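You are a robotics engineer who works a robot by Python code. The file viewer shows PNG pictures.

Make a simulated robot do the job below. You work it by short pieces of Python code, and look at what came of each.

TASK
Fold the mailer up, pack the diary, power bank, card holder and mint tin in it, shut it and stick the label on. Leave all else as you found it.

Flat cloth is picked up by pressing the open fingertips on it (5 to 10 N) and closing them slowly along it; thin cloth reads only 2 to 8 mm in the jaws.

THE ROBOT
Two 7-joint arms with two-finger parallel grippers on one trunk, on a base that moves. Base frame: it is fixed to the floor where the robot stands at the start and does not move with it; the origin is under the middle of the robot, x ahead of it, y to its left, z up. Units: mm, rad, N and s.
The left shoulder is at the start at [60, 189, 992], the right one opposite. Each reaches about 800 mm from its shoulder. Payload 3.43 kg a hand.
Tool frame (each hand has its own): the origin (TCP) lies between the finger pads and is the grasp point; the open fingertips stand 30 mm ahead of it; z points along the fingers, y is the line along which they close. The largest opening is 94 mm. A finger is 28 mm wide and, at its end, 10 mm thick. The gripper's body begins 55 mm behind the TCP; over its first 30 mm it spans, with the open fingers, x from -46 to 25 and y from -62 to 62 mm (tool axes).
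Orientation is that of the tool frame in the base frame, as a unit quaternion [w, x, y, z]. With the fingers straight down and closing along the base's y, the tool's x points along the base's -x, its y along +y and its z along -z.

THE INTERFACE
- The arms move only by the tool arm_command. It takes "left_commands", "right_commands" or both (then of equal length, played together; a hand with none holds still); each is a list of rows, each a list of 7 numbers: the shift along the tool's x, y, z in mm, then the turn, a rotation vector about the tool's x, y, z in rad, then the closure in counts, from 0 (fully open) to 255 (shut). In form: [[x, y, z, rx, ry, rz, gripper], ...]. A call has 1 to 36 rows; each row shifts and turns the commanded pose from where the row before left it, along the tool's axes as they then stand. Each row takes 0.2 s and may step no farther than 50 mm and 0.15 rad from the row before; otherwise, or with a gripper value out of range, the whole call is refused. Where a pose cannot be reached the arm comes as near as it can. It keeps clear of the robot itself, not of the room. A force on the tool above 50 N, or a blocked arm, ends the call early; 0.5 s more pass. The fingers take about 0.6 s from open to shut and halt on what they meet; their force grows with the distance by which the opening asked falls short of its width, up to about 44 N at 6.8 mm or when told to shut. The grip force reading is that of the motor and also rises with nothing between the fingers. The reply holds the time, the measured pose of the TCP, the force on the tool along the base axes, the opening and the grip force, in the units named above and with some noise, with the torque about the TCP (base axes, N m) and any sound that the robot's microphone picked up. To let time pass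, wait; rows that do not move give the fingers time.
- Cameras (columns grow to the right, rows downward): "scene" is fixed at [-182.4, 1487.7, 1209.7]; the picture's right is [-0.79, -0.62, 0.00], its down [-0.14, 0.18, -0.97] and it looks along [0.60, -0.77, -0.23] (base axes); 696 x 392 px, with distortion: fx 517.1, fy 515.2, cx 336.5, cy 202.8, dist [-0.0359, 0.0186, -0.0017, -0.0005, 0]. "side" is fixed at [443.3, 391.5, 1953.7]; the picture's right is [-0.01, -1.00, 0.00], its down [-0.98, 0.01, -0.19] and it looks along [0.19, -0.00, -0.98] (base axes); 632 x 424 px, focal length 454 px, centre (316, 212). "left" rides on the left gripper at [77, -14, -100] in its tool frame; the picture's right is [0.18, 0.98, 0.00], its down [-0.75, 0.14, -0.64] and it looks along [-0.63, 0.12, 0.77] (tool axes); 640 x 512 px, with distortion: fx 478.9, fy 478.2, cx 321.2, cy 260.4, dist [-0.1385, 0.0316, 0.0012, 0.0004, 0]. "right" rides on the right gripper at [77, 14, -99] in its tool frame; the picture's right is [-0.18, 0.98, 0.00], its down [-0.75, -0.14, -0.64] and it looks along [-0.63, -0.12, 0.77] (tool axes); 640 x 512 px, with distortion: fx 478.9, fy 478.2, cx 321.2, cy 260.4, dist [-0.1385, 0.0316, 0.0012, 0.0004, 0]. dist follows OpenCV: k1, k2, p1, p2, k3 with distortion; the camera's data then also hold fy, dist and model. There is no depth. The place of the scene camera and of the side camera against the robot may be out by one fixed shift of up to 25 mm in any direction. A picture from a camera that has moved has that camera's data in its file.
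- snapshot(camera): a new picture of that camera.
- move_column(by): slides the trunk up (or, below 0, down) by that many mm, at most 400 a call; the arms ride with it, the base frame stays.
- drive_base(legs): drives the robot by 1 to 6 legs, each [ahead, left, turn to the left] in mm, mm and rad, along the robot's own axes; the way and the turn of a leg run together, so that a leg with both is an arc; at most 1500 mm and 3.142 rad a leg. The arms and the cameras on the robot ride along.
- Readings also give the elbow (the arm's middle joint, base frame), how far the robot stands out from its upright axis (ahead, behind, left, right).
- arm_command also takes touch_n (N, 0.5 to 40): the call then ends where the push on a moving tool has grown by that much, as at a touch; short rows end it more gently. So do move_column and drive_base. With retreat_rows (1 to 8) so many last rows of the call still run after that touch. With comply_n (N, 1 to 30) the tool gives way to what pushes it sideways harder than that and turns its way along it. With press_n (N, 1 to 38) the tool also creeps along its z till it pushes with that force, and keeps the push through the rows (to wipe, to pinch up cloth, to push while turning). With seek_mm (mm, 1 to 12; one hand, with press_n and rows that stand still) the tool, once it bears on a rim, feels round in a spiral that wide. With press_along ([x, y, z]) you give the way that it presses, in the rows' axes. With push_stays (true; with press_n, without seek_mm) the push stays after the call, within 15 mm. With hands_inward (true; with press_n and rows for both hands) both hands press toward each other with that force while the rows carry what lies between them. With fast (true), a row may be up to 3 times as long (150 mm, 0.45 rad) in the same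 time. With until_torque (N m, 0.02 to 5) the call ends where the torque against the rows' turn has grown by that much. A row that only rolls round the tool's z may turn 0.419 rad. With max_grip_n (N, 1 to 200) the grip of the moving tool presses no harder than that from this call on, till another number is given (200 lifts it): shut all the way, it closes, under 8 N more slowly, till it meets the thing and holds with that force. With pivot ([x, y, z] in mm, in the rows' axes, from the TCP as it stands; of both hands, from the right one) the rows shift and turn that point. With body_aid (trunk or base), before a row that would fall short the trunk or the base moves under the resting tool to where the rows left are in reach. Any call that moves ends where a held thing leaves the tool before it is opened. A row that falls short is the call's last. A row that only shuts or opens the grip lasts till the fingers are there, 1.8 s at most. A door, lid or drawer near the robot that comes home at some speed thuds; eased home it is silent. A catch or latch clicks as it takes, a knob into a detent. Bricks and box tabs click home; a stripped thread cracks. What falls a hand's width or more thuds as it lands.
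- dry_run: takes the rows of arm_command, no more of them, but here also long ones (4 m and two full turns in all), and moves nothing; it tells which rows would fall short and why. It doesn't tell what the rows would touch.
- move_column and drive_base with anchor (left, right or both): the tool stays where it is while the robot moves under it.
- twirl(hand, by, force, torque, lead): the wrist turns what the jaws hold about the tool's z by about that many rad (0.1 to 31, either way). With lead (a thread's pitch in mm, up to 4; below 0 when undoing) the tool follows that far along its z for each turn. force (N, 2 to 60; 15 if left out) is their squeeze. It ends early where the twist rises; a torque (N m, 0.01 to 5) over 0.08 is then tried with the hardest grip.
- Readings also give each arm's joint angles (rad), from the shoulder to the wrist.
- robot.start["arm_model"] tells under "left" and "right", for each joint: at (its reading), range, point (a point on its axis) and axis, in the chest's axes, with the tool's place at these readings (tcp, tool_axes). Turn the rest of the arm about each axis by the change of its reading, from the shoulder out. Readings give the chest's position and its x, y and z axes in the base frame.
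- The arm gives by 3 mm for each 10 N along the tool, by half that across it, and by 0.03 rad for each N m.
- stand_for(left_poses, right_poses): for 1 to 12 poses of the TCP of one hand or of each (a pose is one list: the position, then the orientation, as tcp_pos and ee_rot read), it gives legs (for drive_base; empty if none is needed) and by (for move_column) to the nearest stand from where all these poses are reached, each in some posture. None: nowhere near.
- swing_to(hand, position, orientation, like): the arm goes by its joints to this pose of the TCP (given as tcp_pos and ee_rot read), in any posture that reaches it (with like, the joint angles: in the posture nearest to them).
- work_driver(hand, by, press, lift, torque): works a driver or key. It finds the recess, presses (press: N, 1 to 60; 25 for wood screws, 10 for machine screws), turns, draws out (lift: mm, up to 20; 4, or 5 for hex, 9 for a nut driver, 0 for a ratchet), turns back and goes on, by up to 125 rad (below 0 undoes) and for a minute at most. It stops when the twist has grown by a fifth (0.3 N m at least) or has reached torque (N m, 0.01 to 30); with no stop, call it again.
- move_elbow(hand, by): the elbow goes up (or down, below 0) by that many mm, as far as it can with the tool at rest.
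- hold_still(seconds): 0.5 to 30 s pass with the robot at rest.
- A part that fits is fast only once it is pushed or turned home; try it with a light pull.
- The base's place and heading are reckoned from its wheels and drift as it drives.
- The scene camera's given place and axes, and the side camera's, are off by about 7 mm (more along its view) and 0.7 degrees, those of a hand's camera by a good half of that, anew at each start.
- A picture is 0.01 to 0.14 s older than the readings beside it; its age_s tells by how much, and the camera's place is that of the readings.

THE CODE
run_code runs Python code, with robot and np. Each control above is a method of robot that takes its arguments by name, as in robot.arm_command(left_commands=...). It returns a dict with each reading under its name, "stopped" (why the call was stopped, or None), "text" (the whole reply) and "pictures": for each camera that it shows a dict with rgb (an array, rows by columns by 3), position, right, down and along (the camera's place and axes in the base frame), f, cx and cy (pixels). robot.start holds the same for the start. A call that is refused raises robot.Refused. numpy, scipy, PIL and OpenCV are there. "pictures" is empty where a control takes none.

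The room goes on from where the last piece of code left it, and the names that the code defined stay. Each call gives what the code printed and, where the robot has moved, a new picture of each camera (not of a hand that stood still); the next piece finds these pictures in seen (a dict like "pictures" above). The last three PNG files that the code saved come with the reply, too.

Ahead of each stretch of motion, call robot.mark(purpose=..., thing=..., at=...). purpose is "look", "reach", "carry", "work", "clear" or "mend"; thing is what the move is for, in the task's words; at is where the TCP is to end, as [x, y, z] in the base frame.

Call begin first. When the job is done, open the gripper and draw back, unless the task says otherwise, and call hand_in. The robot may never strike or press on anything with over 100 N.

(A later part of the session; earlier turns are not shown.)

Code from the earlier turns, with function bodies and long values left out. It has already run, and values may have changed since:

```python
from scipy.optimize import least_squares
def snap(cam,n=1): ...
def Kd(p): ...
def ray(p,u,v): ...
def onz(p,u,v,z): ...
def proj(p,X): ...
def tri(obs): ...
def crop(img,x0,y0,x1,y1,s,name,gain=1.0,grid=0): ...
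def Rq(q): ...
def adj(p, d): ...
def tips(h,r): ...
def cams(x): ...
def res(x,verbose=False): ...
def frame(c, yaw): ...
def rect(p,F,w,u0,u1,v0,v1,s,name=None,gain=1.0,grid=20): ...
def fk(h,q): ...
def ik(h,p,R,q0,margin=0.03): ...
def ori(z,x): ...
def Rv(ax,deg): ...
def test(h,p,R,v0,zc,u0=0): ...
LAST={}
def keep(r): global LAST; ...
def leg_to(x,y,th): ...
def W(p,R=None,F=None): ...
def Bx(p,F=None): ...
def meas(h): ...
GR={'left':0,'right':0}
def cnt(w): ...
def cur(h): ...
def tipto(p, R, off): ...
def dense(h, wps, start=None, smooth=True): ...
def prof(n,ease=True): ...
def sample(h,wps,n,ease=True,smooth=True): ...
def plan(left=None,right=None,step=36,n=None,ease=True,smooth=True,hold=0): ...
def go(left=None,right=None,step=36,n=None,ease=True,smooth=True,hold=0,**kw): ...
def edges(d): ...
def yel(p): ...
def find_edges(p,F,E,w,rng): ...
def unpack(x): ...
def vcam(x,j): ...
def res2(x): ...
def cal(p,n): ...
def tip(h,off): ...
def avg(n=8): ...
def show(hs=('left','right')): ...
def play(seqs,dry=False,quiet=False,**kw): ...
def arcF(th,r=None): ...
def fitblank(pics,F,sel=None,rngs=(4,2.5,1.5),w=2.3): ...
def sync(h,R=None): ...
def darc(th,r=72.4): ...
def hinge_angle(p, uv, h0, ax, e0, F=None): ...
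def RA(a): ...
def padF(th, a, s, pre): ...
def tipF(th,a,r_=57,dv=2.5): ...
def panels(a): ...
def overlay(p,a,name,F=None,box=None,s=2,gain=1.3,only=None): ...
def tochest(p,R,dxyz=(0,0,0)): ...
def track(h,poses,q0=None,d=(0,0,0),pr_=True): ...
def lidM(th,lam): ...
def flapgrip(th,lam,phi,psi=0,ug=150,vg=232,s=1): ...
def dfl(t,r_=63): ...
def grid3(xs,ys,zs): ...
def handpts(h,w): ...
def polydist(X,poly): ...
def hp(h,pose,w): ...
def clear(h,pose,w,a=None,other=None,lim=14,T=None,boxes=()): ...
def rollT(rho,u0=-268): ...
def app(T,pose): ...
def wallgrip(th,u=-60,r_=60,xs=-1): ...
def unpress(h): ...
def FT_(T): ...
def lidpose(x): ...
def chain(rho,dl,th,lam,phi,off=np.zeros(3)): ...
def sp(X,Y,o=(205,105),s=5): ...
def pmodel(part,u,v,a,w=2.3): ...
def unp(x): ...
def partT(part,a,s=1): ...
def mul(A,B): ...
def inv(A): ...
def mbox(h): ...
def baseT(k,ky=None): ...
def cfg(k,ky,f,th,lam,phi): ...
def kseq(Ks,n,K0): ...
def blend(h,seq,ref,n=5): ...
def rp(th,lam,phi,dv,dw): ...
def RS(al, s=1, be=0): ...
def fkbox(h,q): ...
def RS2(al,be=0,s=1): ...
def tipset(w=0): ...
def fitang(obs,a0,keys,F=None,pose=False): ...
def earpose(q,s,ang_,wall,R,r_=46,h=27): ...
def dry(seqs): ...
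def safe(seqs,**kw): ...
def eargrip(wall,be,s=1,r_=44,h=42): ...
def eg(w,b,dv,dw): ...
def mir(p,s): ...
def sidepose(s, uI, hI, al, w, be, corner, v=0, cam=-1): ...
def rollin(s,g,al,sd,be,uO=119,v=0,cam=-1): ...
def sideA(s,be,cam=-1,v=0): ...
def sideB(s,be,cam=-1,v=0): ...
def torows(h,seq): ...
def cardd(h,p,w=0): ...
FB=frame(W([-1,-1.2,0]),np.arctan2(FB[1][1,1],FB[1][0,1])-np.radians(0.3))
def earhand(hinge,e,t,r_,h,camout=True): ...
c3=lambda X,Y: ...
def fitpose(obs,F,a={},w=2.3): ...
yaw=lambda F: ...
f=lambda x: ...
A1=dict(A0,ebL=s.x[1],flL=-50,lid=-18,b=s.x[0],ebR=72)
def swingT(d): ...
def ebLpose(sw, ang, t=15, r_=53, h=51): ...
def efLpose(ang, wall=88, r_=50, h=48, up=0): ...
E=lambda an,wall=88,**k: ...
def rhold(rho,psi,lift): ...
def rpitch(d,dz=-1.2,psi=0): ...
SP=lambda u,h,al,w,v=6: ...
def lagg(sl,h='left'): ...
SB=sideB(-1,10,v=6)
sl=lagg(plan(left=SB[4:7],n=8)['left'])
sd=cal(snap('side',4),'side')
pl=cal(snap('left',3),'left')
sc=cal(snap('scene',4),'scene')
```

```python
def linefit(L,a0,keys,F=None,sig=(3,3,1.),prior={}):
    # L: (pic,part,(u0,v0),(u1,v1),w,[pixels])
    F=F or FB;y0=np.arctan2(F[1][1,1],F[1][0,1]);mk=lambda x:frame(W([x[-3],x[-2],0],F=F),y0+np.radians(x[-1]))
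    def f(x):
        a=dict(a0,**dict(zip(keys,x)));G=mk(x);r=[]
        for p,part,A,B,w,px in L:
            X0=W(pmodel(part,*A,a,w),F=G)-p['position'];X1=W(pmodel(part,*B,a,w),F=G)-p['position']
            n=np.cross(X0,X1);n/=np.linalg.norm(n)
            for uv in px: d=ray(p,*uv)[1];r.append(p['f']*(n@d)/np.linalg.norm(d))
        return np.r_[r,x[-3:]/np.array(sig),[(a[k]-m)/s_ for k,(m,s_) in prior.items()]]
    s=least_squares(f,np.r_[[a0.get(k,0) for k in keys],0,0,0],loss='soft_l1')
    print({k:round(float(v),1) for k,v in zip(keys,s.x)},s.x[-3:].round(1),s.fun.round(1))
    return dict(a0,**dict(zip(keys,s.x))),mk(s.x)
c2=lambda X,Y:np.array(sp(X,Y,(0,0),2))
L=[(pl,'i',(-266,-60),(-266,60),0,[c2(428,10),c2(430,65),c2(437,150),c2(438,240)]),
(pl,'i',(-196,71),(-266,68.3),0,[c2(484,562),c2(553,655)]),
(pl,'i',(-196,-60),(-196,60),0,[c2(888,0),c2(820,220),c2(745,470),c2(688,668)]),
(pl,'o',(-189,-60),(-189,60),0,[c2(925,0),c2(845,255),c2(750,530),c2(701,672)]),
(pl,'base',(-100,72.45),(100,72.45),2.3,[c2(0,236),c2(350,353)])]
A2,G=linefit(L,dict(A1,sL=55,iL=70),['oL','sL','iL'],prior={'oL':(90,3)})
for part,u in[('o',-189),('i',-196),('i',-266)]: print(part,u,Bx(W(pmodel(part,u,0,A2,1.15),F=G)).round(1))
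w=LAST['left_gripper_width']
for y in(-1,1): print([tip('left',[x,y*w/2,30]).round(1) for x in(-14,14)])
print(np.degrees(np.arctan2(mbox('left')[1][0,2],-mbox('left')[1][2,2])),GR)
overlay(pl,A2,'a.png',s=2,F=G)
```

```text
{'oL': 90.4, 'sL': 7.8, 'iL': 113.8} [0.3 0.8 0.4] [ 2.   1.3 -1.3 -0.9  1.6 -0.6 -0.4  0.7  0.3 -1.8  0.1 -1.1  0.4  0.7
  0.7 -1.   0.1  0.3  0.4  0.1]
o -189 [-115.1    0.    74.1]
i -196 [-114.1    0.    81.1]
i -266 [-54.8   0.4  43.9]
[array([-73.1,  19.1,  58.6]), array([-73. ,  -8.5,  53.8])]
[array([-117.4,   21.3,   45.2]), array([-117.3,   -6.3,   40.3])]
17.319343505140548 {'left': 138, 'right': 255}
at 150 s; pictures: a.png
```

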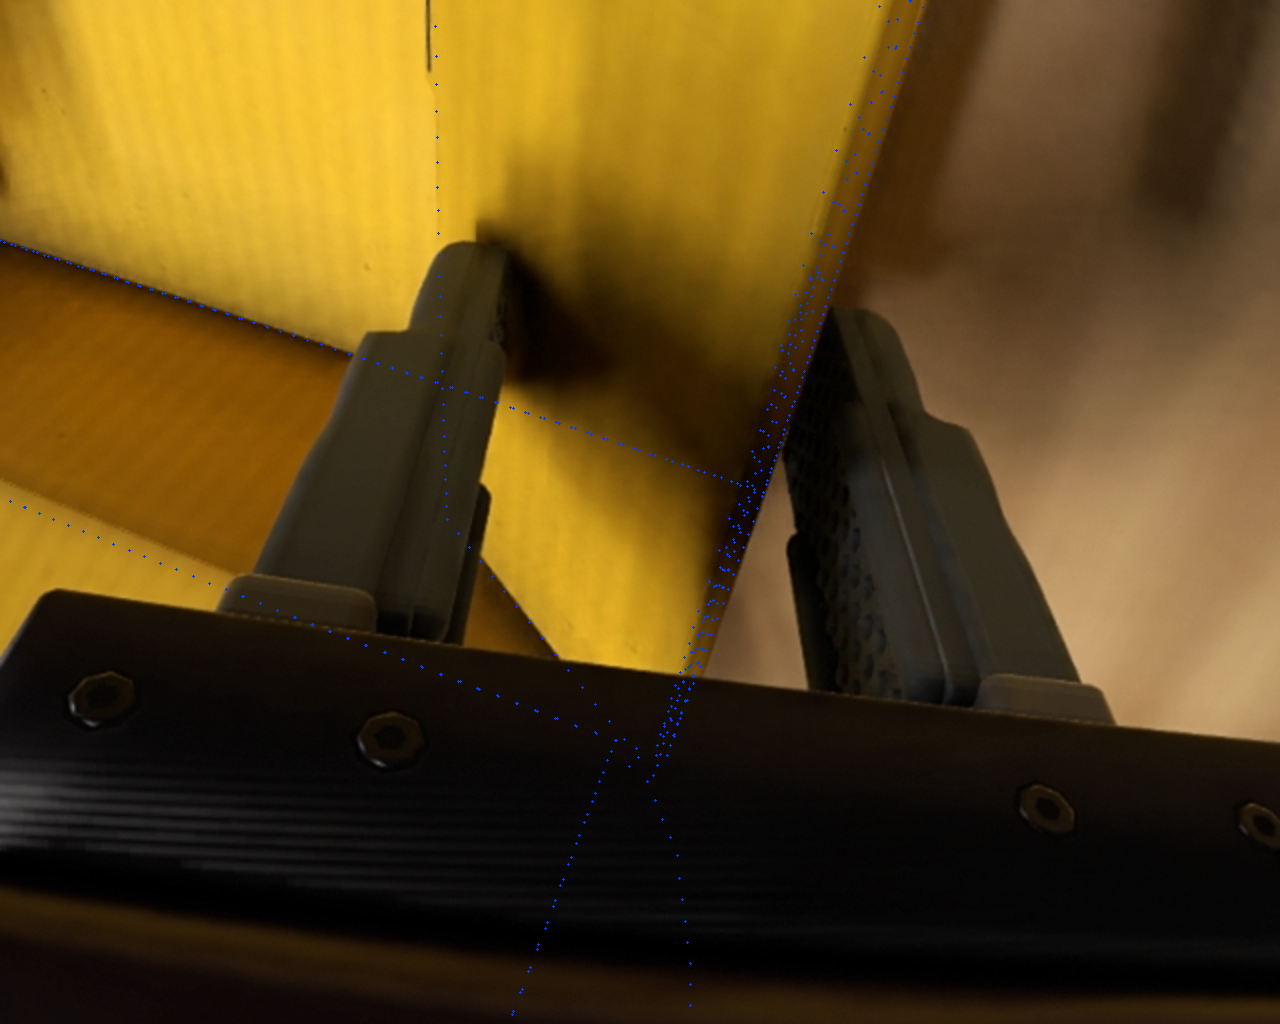

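```python
def cpose(s,uI,vI,hI,al,be,w,cam=-1):
    # the inner finger's lower pad corner at (s*uI,vI,hI)
    R=RS(al,s,be) if cam<0 else RS2(al,be,s);y=R[:,1]*np.sign(R[0,1]*s);x=R[:,0]*(-cam)
    return np.array([s*uI,vI,hI])+y*w/2-30*R[:,2]-14*x,R,cnt(w)
wp=[cpose(-1,*a) for a in[(72.3,-7,47,13.5,13,48),(72,-2,34,5,18,48)]]
allp=wp+[cpose(-1,*a) for a in[(84,4,27,2,22,36),(96,10,23,0,26,24),(103,14,20,0,29,17),(106,18,18,0,32,13.7),(106,18,7,0,32,13.7)]]
for p in allp: print(p[0].round(1),[c for c in clear('left',p[:2],94*(1-p[2]/255),dict(A2,oL=90,sL=90,iL=90,f=78),('right',cur('right'),7),lim=10) if c[0]!='f'])
print(dry(plan(left=allp,n=20)))
sl=plan(left=wp,n=6)['left'];sl=[(p,R,cnt(48)) for p,R,g in sl]
robot.mark(purpose='work',thing='mailer: fold left inner wall down',at=W(sl[-1][0]).tolist())
r=safe({'left':sl});show(['right'])
def tips(h):
    w=LAST[h+'_gripper_width']
    for y in(-1,1): print([tip(h,[x,y*w/2,30]).round(1) for x in(-14,14)])
tips('left')
sd=cal(snap('side',4),'side');pl=cal(snap('left',3),'left');sc=cal(snap('scene',4),'scene')
overlay(pl,dict(A2,sL=40,iL=100),'a.png',s=2)
crop(sc['rgb'],330,200,410,270,13,'b.png',1.8)
```

```text
[-102.6    1.3   73.1] []
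[-98.5   2.7  64.8] []
[-103.     6.    59.5] []
[-108.     9.4   56.1] []
[-111.5   11.7   53. ] []
[-112.8   14.    50.9] ['body/efL 8', 'body/oL 9', 'body/sL 9', 'body/iL 10']
[-112.8   14.    39.9] ['body/efL 0', 'body/oL 3', 'body/sL 2', 'body/iL 4', 'cam/f 10']
True
None | time: 151.8
left tcp [-96.1   1.9  72.7] off [ 2.4 -0.9  8. ] [ 0.2 -0.3 -0.6] F [-1.2 -4.7 21.7] T [-0.17 -0.41  0.01] w 49.4 g 10.4
right tcp [111.2  30.8  36.7] off [-2.1  0.9  1.7] [ 0.8  1.6 -0.1] F [1.9 1.2 0.3] T [ 0.03  0.31 -0.02] w 6.5 g 29.9
[array([-68.6,  23.5,  50.9]), array([-68.8,  -3.1,  42.1])]
[array([-117.7,   25.4,   46.6]), array([-118. ,   -1.2,   37.8])]
at 152 s; pictures: scene, left, side, a.png, b.png
```

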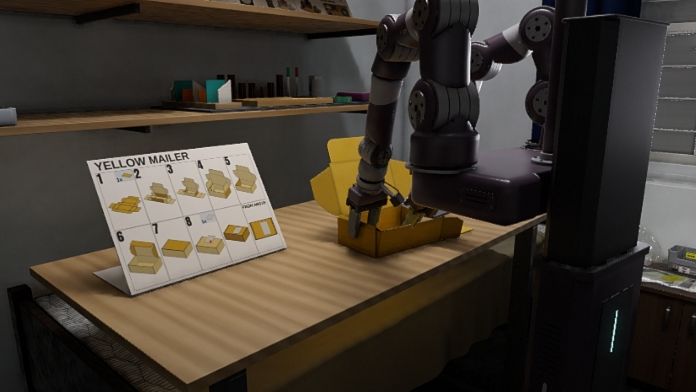

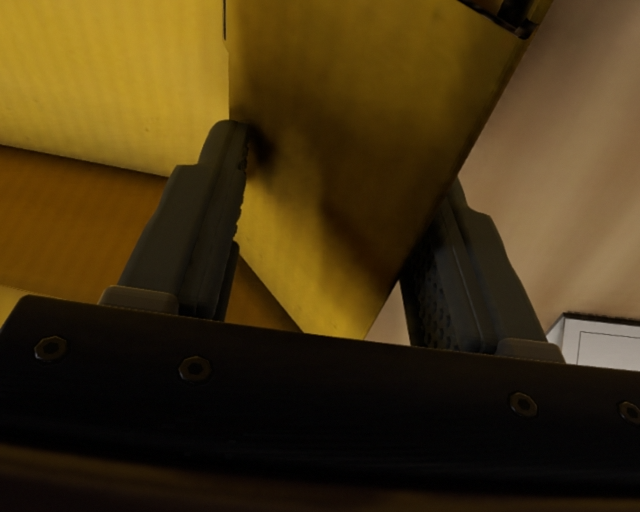

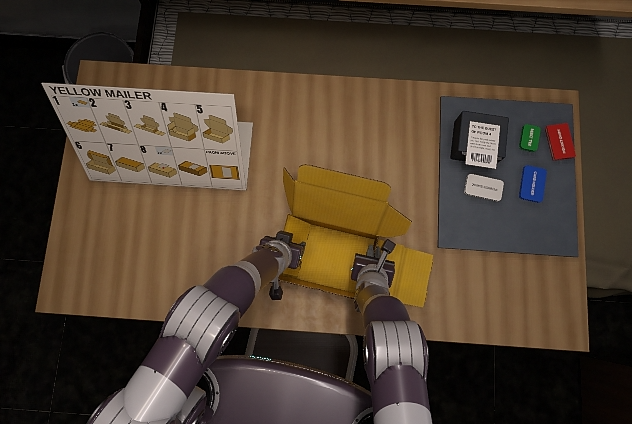

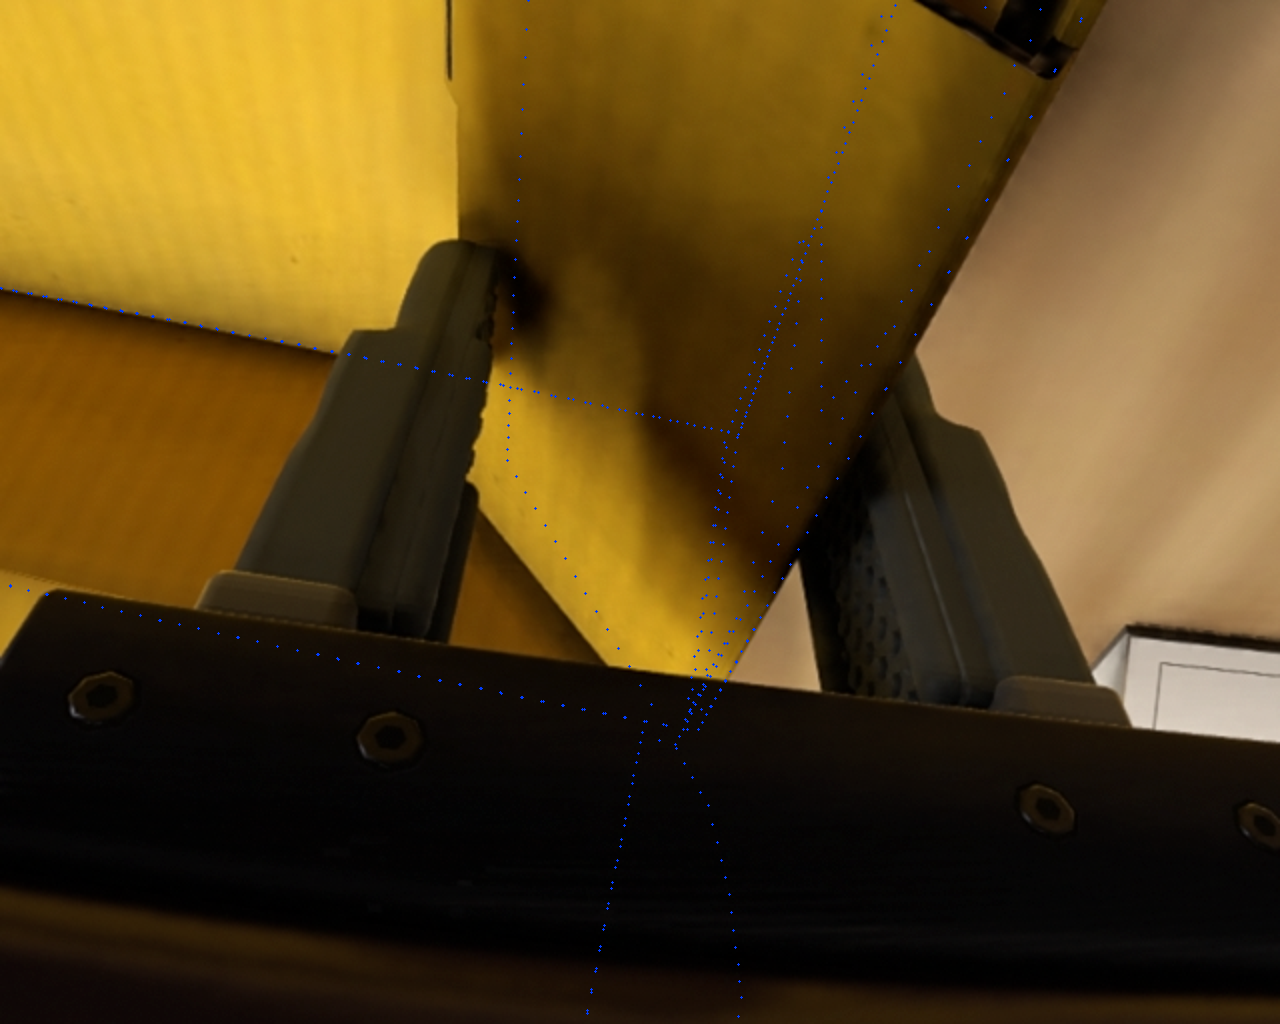

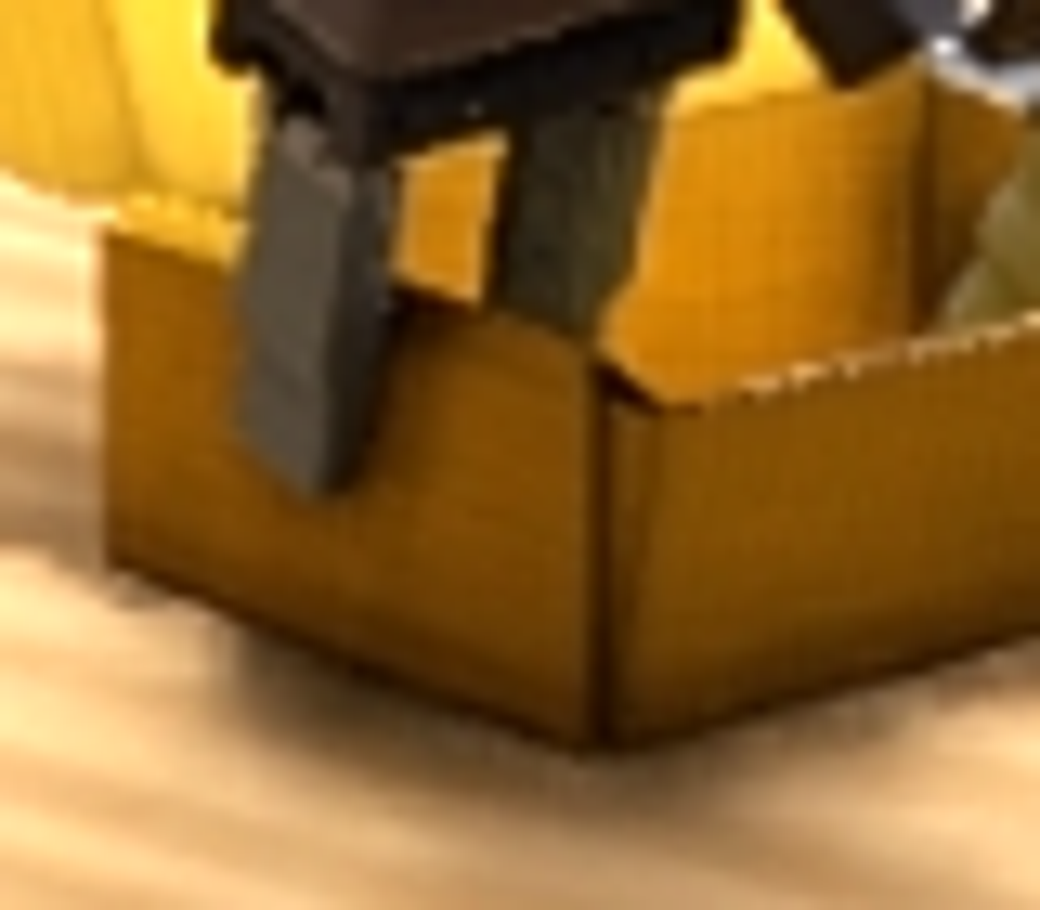

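```python
pl=cal(snap('left',8),'left')
crop(pl['rgb'],430,0,580,100,8,'a.png',2.6,grid=10)
crop(pl['rgb'],180,0,480,350,3,'b.png',2.0,grid=20)
L=[(pl,'i',(-266,-60),(-266,60),0,[c2(457,110),c2(459,230)]),
(pl,'i',(-196,71),(-266,68.3),0,[c2(480,512),c2(606,664)]),
(pl,'i',(-196,-71),(-266,-68.3),0,[c2(915,3),c2(1030,70)]),
(pl,'i',(-196,-60),(-196,60),0,[c2(1040,85),c2(905,345),c2(790,560),c2(722,678)]),
(pl,'base',(-100,72.45),(100,72.45),2.3,[c2(0,289),c2(335,354)])]
A2,G=linefit(L,dict(A1,sL=25,iL=105),['oL','sL','iL'],prior={'oL':(90,2)})
for part,u in[('o',-189),('i',-196),('i',-266)]: print(part,u,Bx(W(pmodel(part,u,0,A2,1.15),F=G)).round(1))
overlay(pl,dict(A2,f=83),'c.png',s=2,F=G,gain=1.8)
```

```text
{'oL': 90.0, 'sL': 21.8, 'iL': 108.7} [ 0.   1.9 -0.1] [ 0.2 -0.1  0.3  0.  -0.9  0.6  0.3 -0.3 -0.7  0.6  0.4  0.1  0.   0.6
 -0.1  0. ]
o -189 [-116.     2.    74.1]
i -196 [-113.4    2.    80.6]
i -266 [-60.2   2.   35.1]
at 152 s; pictures: a.png, b.png, c.png
```

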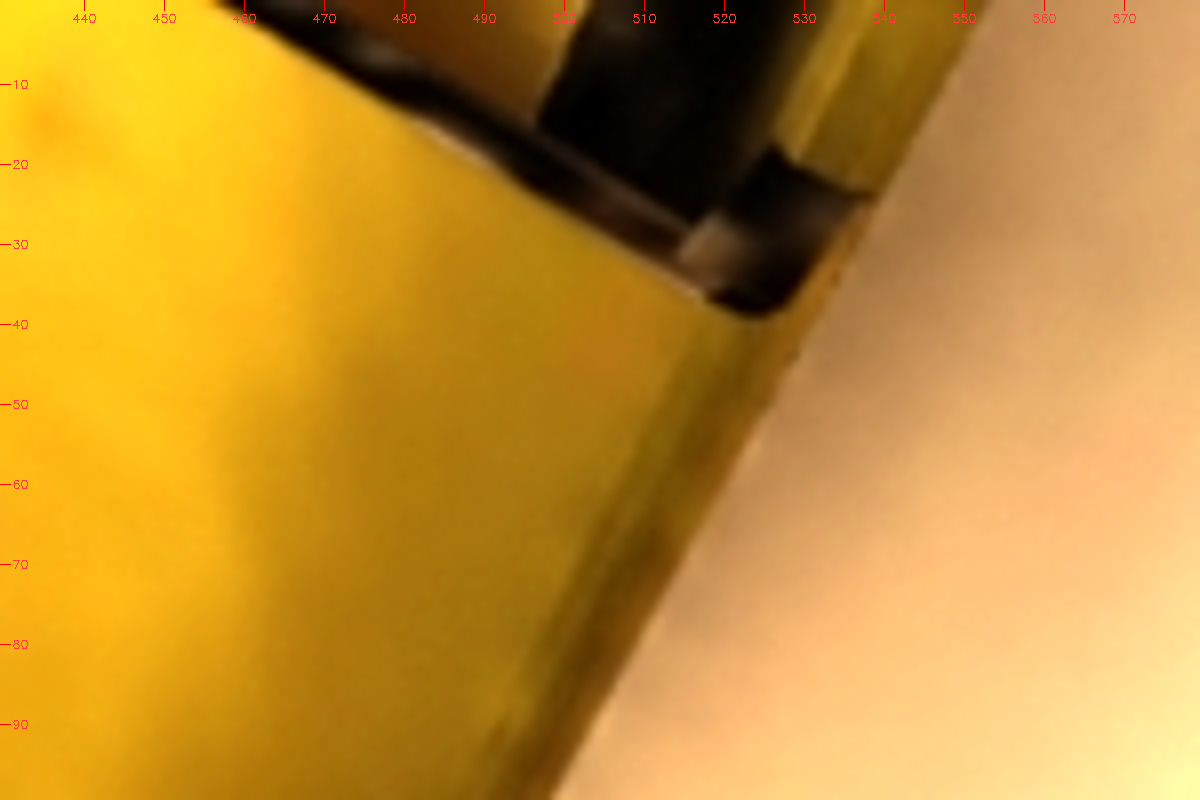

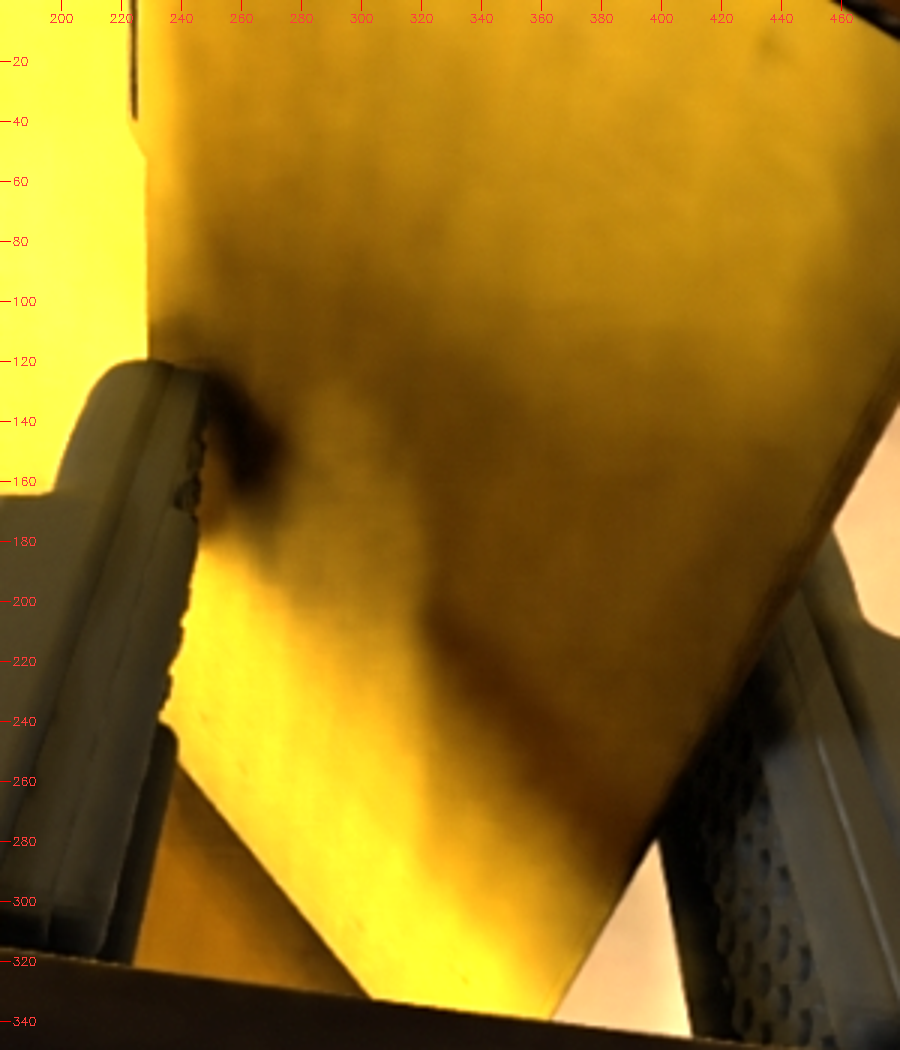

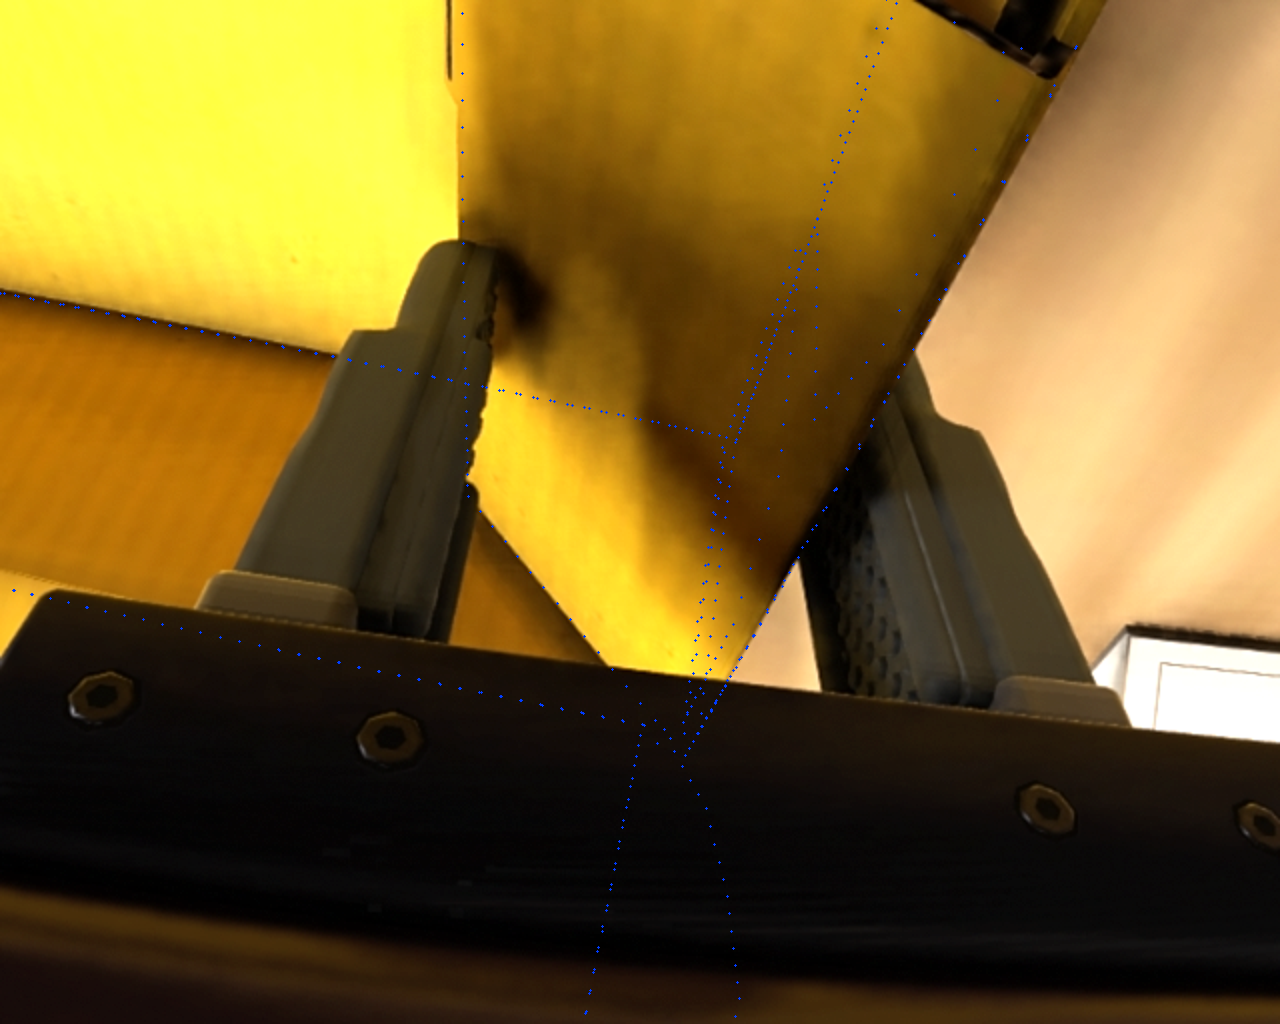

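```python
for i in range(2):
    r=keep(robot.hold_still(seconds=0.7));show();tips('left')
print(r['text'])
```

```text
left tcp [-96.1   2.2  69.1] off [ 2.4 -0.5  4.4] [ 0.  -0.  -0.7] Fm [-1.3 -5.1 18.7] T [-0.16 -0.27  0.02] w 48.4 g 6.0
right tcp [111.2  30.8  36.7] off [-2.1  0.9  1.7] [ 0.8  1.6 -0.1] Fm [1.3 1.  0.1] T [ 0.01  0.29 -0.07] w 6.5 g 29.5
[array([-69.1,  23.8,  47.1]), array([-69.4,  -2.9,  38.4])]
[array([-117.3,   25.7,   43. ]), array([-117.6,   -1. ,   34.4])]
left tcp [-95.5   3.3  65.7] off [3.  0.6 1. ] [ 0.3  0.2 -0.3] Fm [-0.4 -3.1 12.3] T [-0.01 -0.19  0.06] w 51.5 g 2.3
right tcp [111.   31.3  36.8] off [-2.3  1.3  1.8] [ 0.6  1.6 -0.1] Fm [ 1.2 -0.1  0.9] T [0.01 0.31 0.02] w 6.5 g 29.8
[array([-67.2,  25.2,  43.8]), array([-67.4,  -1.4,  35. ])]
[array([-118.5,   26.8,   39.7]), array([-118.7,    0.3,   30.9])]
time: 153.2
left_tcp_pos: [573.7, 486.6, 846.2]
left_ee_rot: [0.153, 0.124, 0.979, -0.06]
left_force: [-0.5, -0.3, 5.6]
left_mean force: [-2.87, 1.12, 12.34]
left_wrist_torque: [-0.18, 0.05, 0.06]
left_gripper_width: 51.5
left_grip_force: 2.3
left_joint angles: [-0.319, 0.044, 1.529, 1.237, 1.773, -0.014, -1.482]
left_elbow: [409.8, 582.1, 1283.2]
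right_tcp_pos: [553.4, 279.2, 817.3]
right_ee_rot: [0.035, 0.954, -0.107, 0.279]
right_force: [-1.1, -0.4, 2.0]
right_mean force: [-0.34, -1.12, 0.92]
right_wrist_torque: [0.3, -0.08, 0.02]
right_gripper_width: 6.5
right_grip_force: 29.8
right_joint angles: [-0.241, 0.209, 1.552, 1.223, -2.806, 0.422, -0.108]
right_elbow: [366.4, 303.2, 1252.5]
trunk travel left (down, up): [-734.0, 256.0]
robot x, y, heading: [169.9, 496.5, -0.226]
stands out: [451.0, 243.0, 271.0, 269.0]
chest position: [169.6, 496.5, 1161.5]
chest axes: [[0.9749, -0.2224, -0.0006], [0.2224, 0.9749, 0.0005], [0.0005, -0.0006, 1.0]]
at 153 s; pictures: scene, left, side
```

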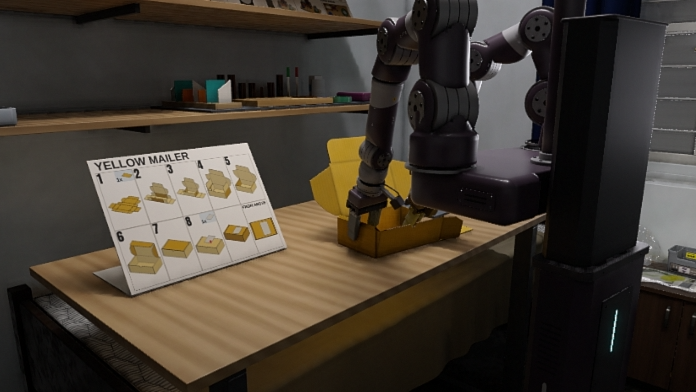

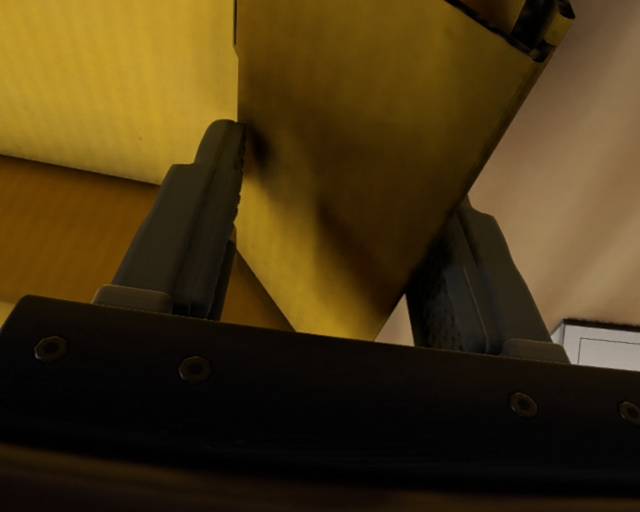

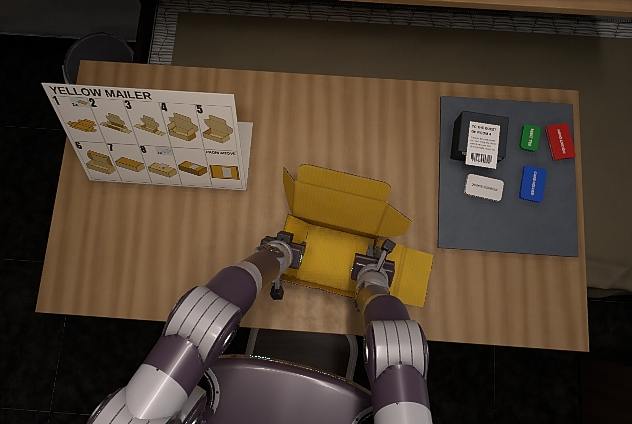

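```python
du=np.array([-2.6,0,0])
def CP(*a): p,R,g=cpose(-1,*a);return p+du,R,g
rows=[(72,-1,33.5,4.5,18.5,47),(76,0,30.5,4,19.5,43),(80,1,27.5,3,20.5,39),(84.5,3,24.5,2,22,35),(89,5,22,1,23,30.6),(93.5,7,20,0.5,24,26.2)]
sl=[CP(*a) for a in rows]
sl=[(p,R,g) for (p,R,_),g in zip(sl+[sl[-1]],[cnt(47.9)]+[s_[2] for s_ in sl])]
robot.mark(purpose='work',thing='mailer: fold left inner wall down',at=W(sl[-1][0]).tolist())
r=safe({'left':sl});show(['right']);tips('left')
sd=cal(snap('side',4),'side');pl=cal(snap('left',4),'left');sc=cal(snap('scene',4),'scene')
overlay(pl,dict(A2,sL=55,iL=110,f=87),'a.png',s=2,F=G,gain=1.8)
crop(sc['rgb'],330,200,410,270,13,'b.png',1.8)
```

```text
None | time: 155.0
left tcp [-105.3    5.7   61.6] off [ 4.1 -2.   8.6] [-0.3 -1.2 -1.2] F [  3.2 -10.1  23.9] T [-0.45 -0.84 -0.27] w 32.9 g 25.3
right tcp [111.1  30.8  36.7] off [-2.2  0.8  1.7] [0.8 1.6 0. ] F [ 0.5  2.  -0.4] T [0.02 0.28 0.01] w 6.5 g 29.7
[array([-87.7,  30.1,  40.3]), array([-88. ,   4.5,  29. ])]
[array([-120.6,   30.9,   39.3]), array([-120.9,    5.3,   28.1])]
at 157 s; pictures: scene, left, side, a.png, b.png
```

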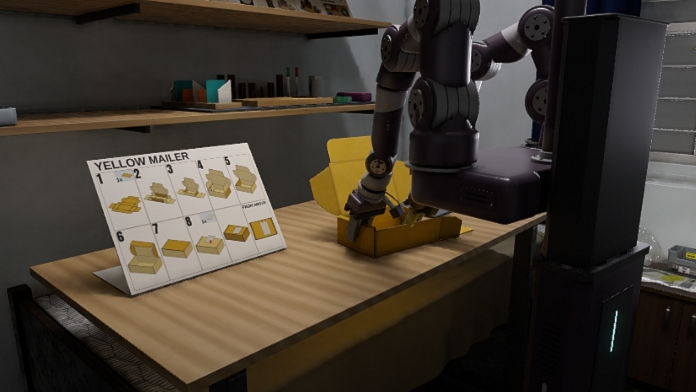

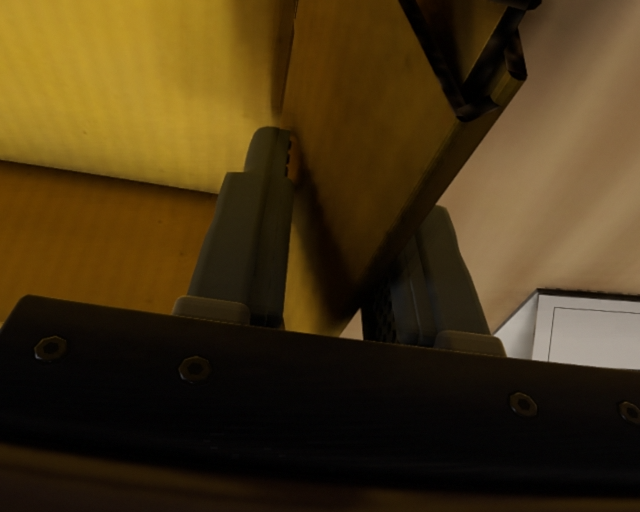

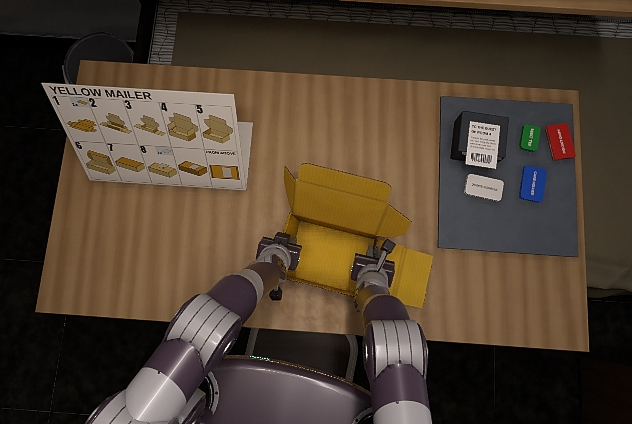

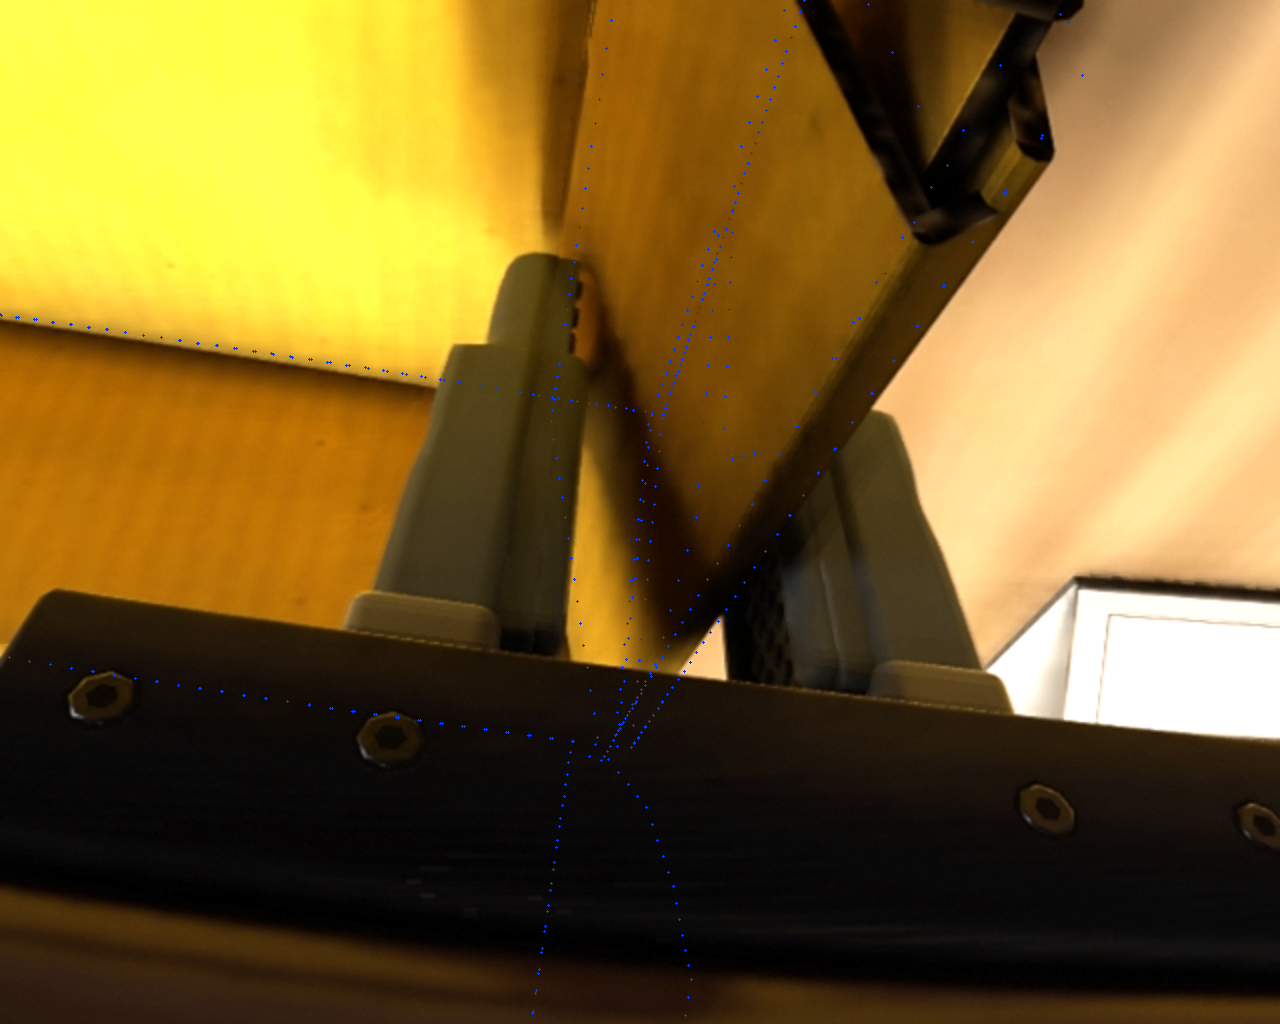

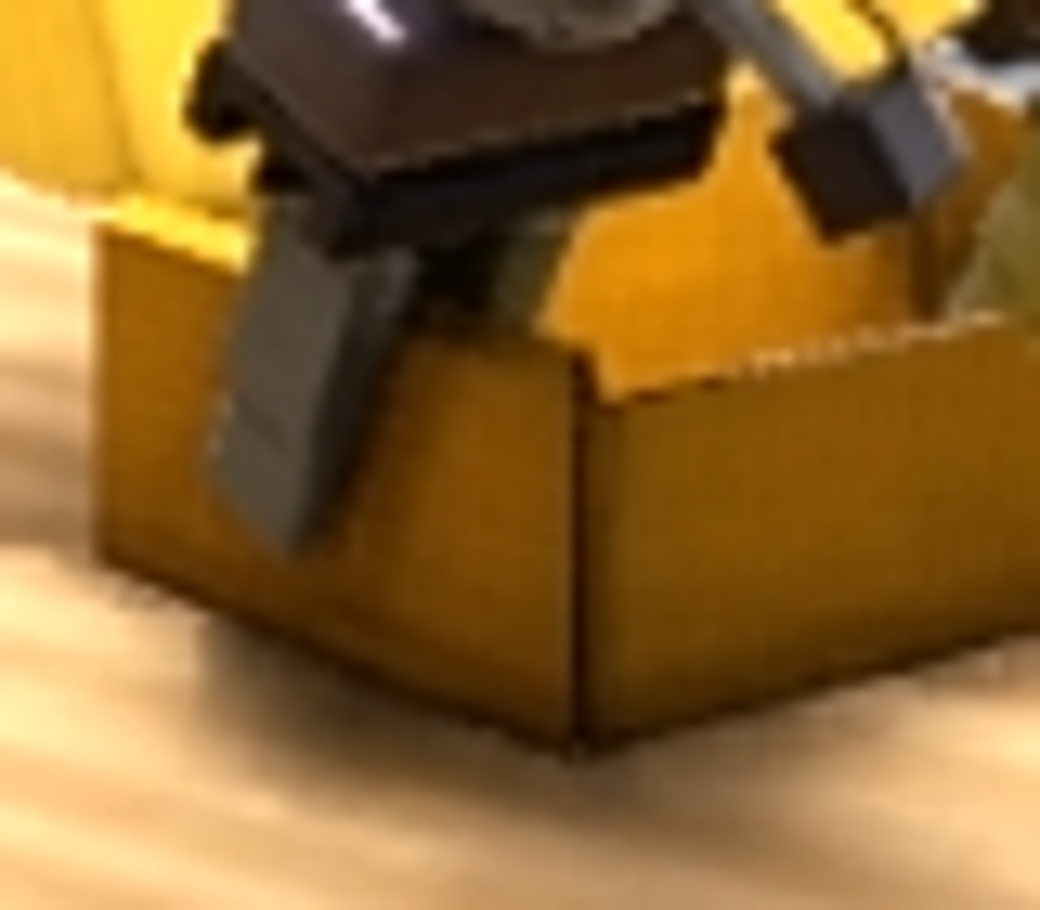

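```python
r=keep(robot.hold_still(seconds=0.6));show();tips('left');print(FB[1].T@LAST['left_force'])
print([l for l in r['text'].split('\n') if not l.startswith(('left','right','trunk','robot x','stands','chest','stopped'))])
pl=cal(snap('left',4),'left')
crop(pl['rgb'],380,0,560,170,6,'a.png',2.6,grid=10)
crop(pl['rgb'],180,0,480,350,3,'b.png',2.0,grid=20)
```

```text
left tcp [-107.7    9.1   54.1] off [1.8 1.5 1.1] [ 0.3  0.3 -0.5] Fm [-1.3 -1.9  7.1] T [-0.09 -0.13 -0.07] w 26.6 g 2.9
right tcp [111.   31.3  36.8] off [-2.3  1.3  1.8] [ 0.6  1.6 -0.1] Fm [ 0.8 -0.9  1. ] T [-0.01  0.33 -0.04] w 6.5 g 30.2
[array([-94. ,  34. ,  32.6]), array([-94.3,   8.5,  21.1])]
[array([-120.6,   34.4,   32.5]), array([-120.9,    8.9,   21. ])]
[-1.11477565 -1.8047923   4.9       ]
['time: 157.8']
at 158 s; pictures: scene, side, a.png, b.png
```

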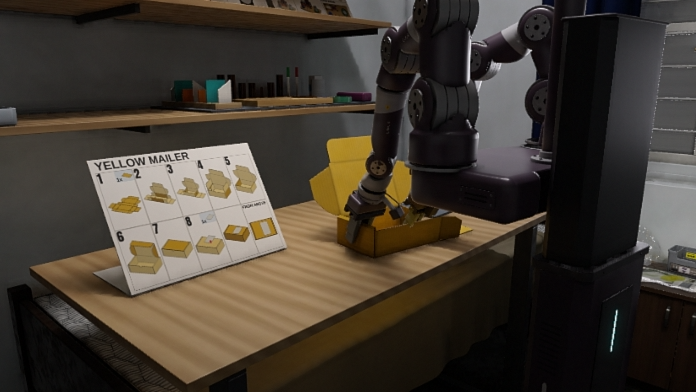

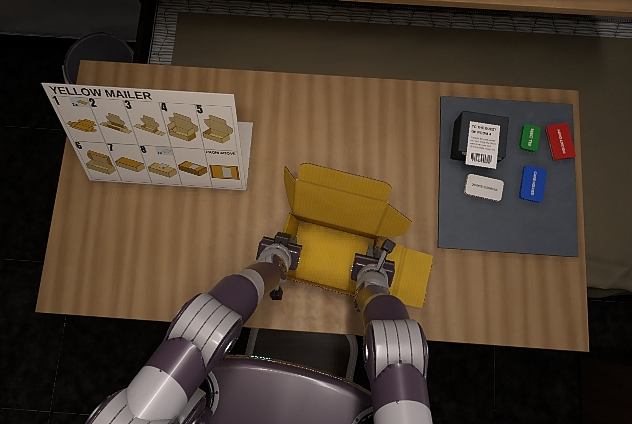

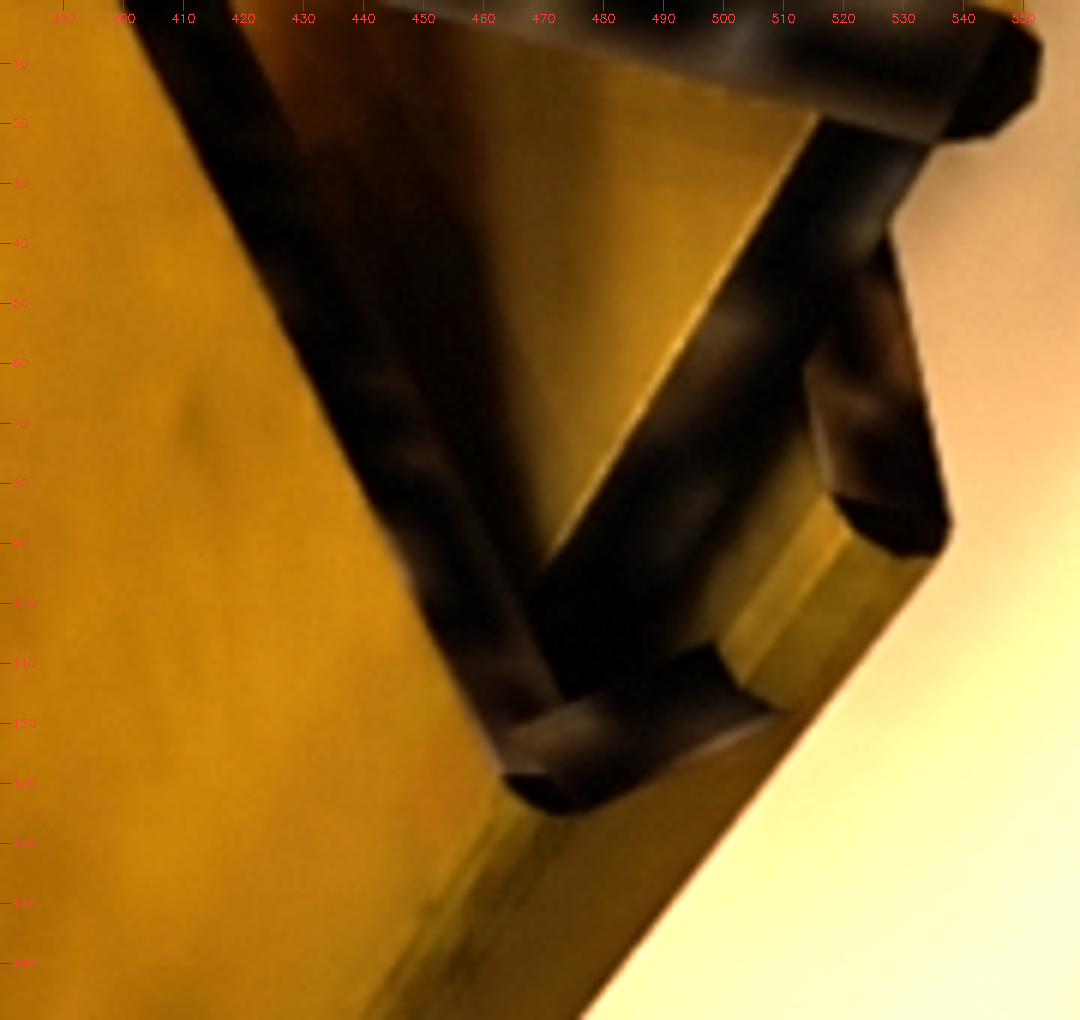

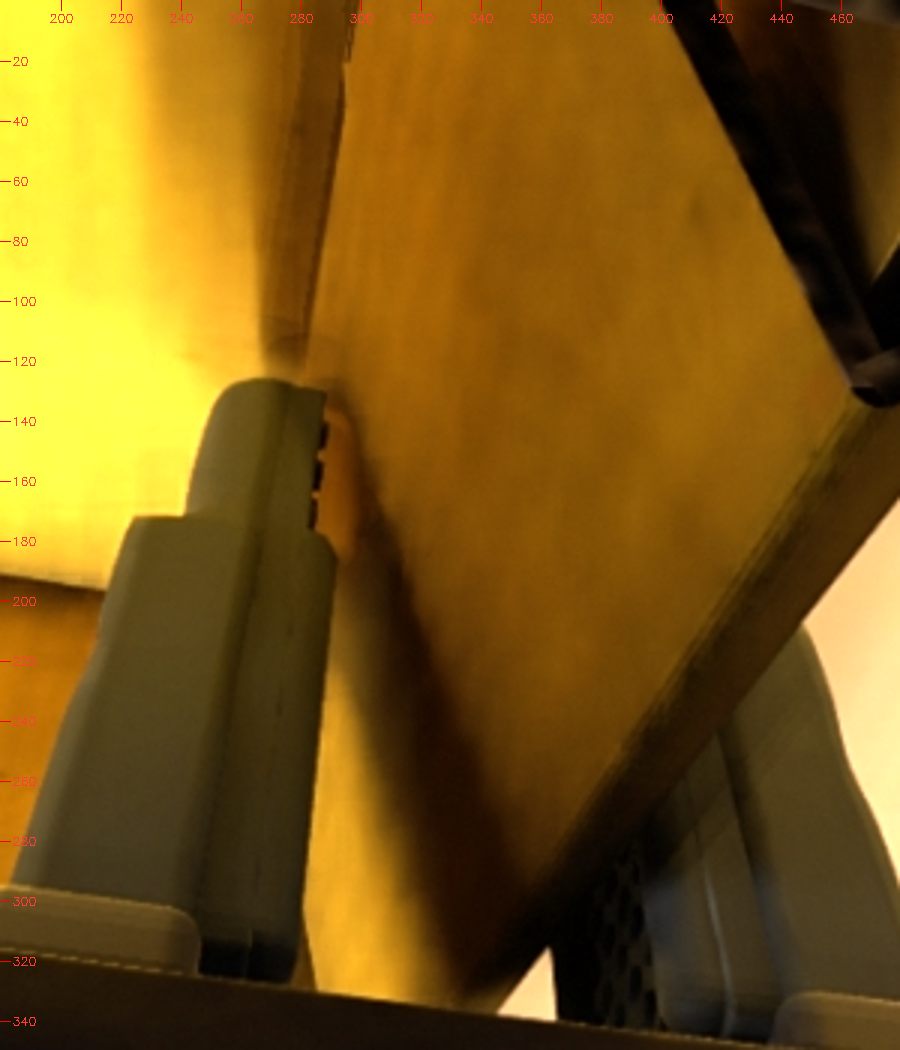

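```python
def mixfit(Pp,L,a0,keys,F=None,sig=(3,3,1.),prior={}):
    F=F or FB;y0=np.arctan2(F[1][1,1],F[1][0,1]);mk=lambda x:frame(W([x[-3],x[-2],0],F=F),y0+np.radians(x[-1]))
    def f(x):
        a=dict(a0,**dict(zip(keys,x)));G=mk(x);r=[]
        for p,part,u,v,w,uv in Pp: r+=list(proj(p,W(pmodel(part,u,v,a,w),F=G))[0]-uv)
        for p,part,A,B,w,px in L:
            X0=W(pmodel(part,*A,a,w),F=G)-p['position'];X1=W(pmodel(part,*B,a,w),F=G)-p['position']
            n=np.cross(X0,X1);n/=np.linalg.norm(n)
            for uv in px: d=ray(p,*uv)[1];r.append(p['f']*(n@d)/np.linalg.norm(d))
        return np.r_[r,x[-3:]/np.array(sig),[(a[k]-m)/s_ for k,(m,s_) in prior.items()]]
    s=least_squares(f,np.r_[[a0.get(k,0) for k in keys],0,0,0],loss='soft_l1')
    print({k:round(float(v),1) for k,v in zip(keys,s.x)},s.x[-3:].round(1),s.fun.round(1))
    return dict(a0,**dict(zip(keys,s.x))),mk(s.x)
Pp=[(pl,'i',-196,-71,1.15,(468.5,127)),(pl,'s',-189,-71,1.15,(502.5,113)),(pl,'o',-189,-75,1.15,(528,86)),(pl,'f',-113.6,-146,1.15,(541,13))]
L=[(pl,'i',(-266,-60),(-266,60),0,[(294.5,40),(283,120)]),
(pl,'i',(-196,-71),(-266,-68.3),0,[(400.5,0),(445,91)]),
(pl,'o',(-189,-60),(-189,60),0,[(537,89),(476,169),(417,242),(346,337)]),
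(pl,'base',(-100,72.45),(100,72.45),2.3,[(0,160),(215,195.5)])]
A2,G=mixfit(Pp,L,dict(A1,sL=55,iL=110,f=88),['oL','sL','iL','f'])
for part,u in[('o',-116),('o',-189),('i',-196),('i',-266)]: print(part,u,Bx(W(pmodel(part,u,10,A2,1.15),F=G)).round(1))
overlay(pl,A2,'c.png',s=2,F=G,gain=1.8)
```

```text
{'oL': 89.6, 'sL': 52.0, 'iL': 113.3, 'f': 82.9} [ 0.1  3.7 -1.5] [-1.4  3.   7.1 -2.   0.4 -0.5 -0.  -0.   0.7 -1.2 -0.4  3.3  0.2 -0.2
  1.3 -2.   2.4  0.7  0.   1.2 -1.5]
o -116 [-115.6   16.7    1.1]
o -189 [-116.    16.7   74.1]
i -196 [-110.6   16.5   78.5]
i -266 [-92.4  16.1  10.9]
at 158 s; pictures: c.png
```

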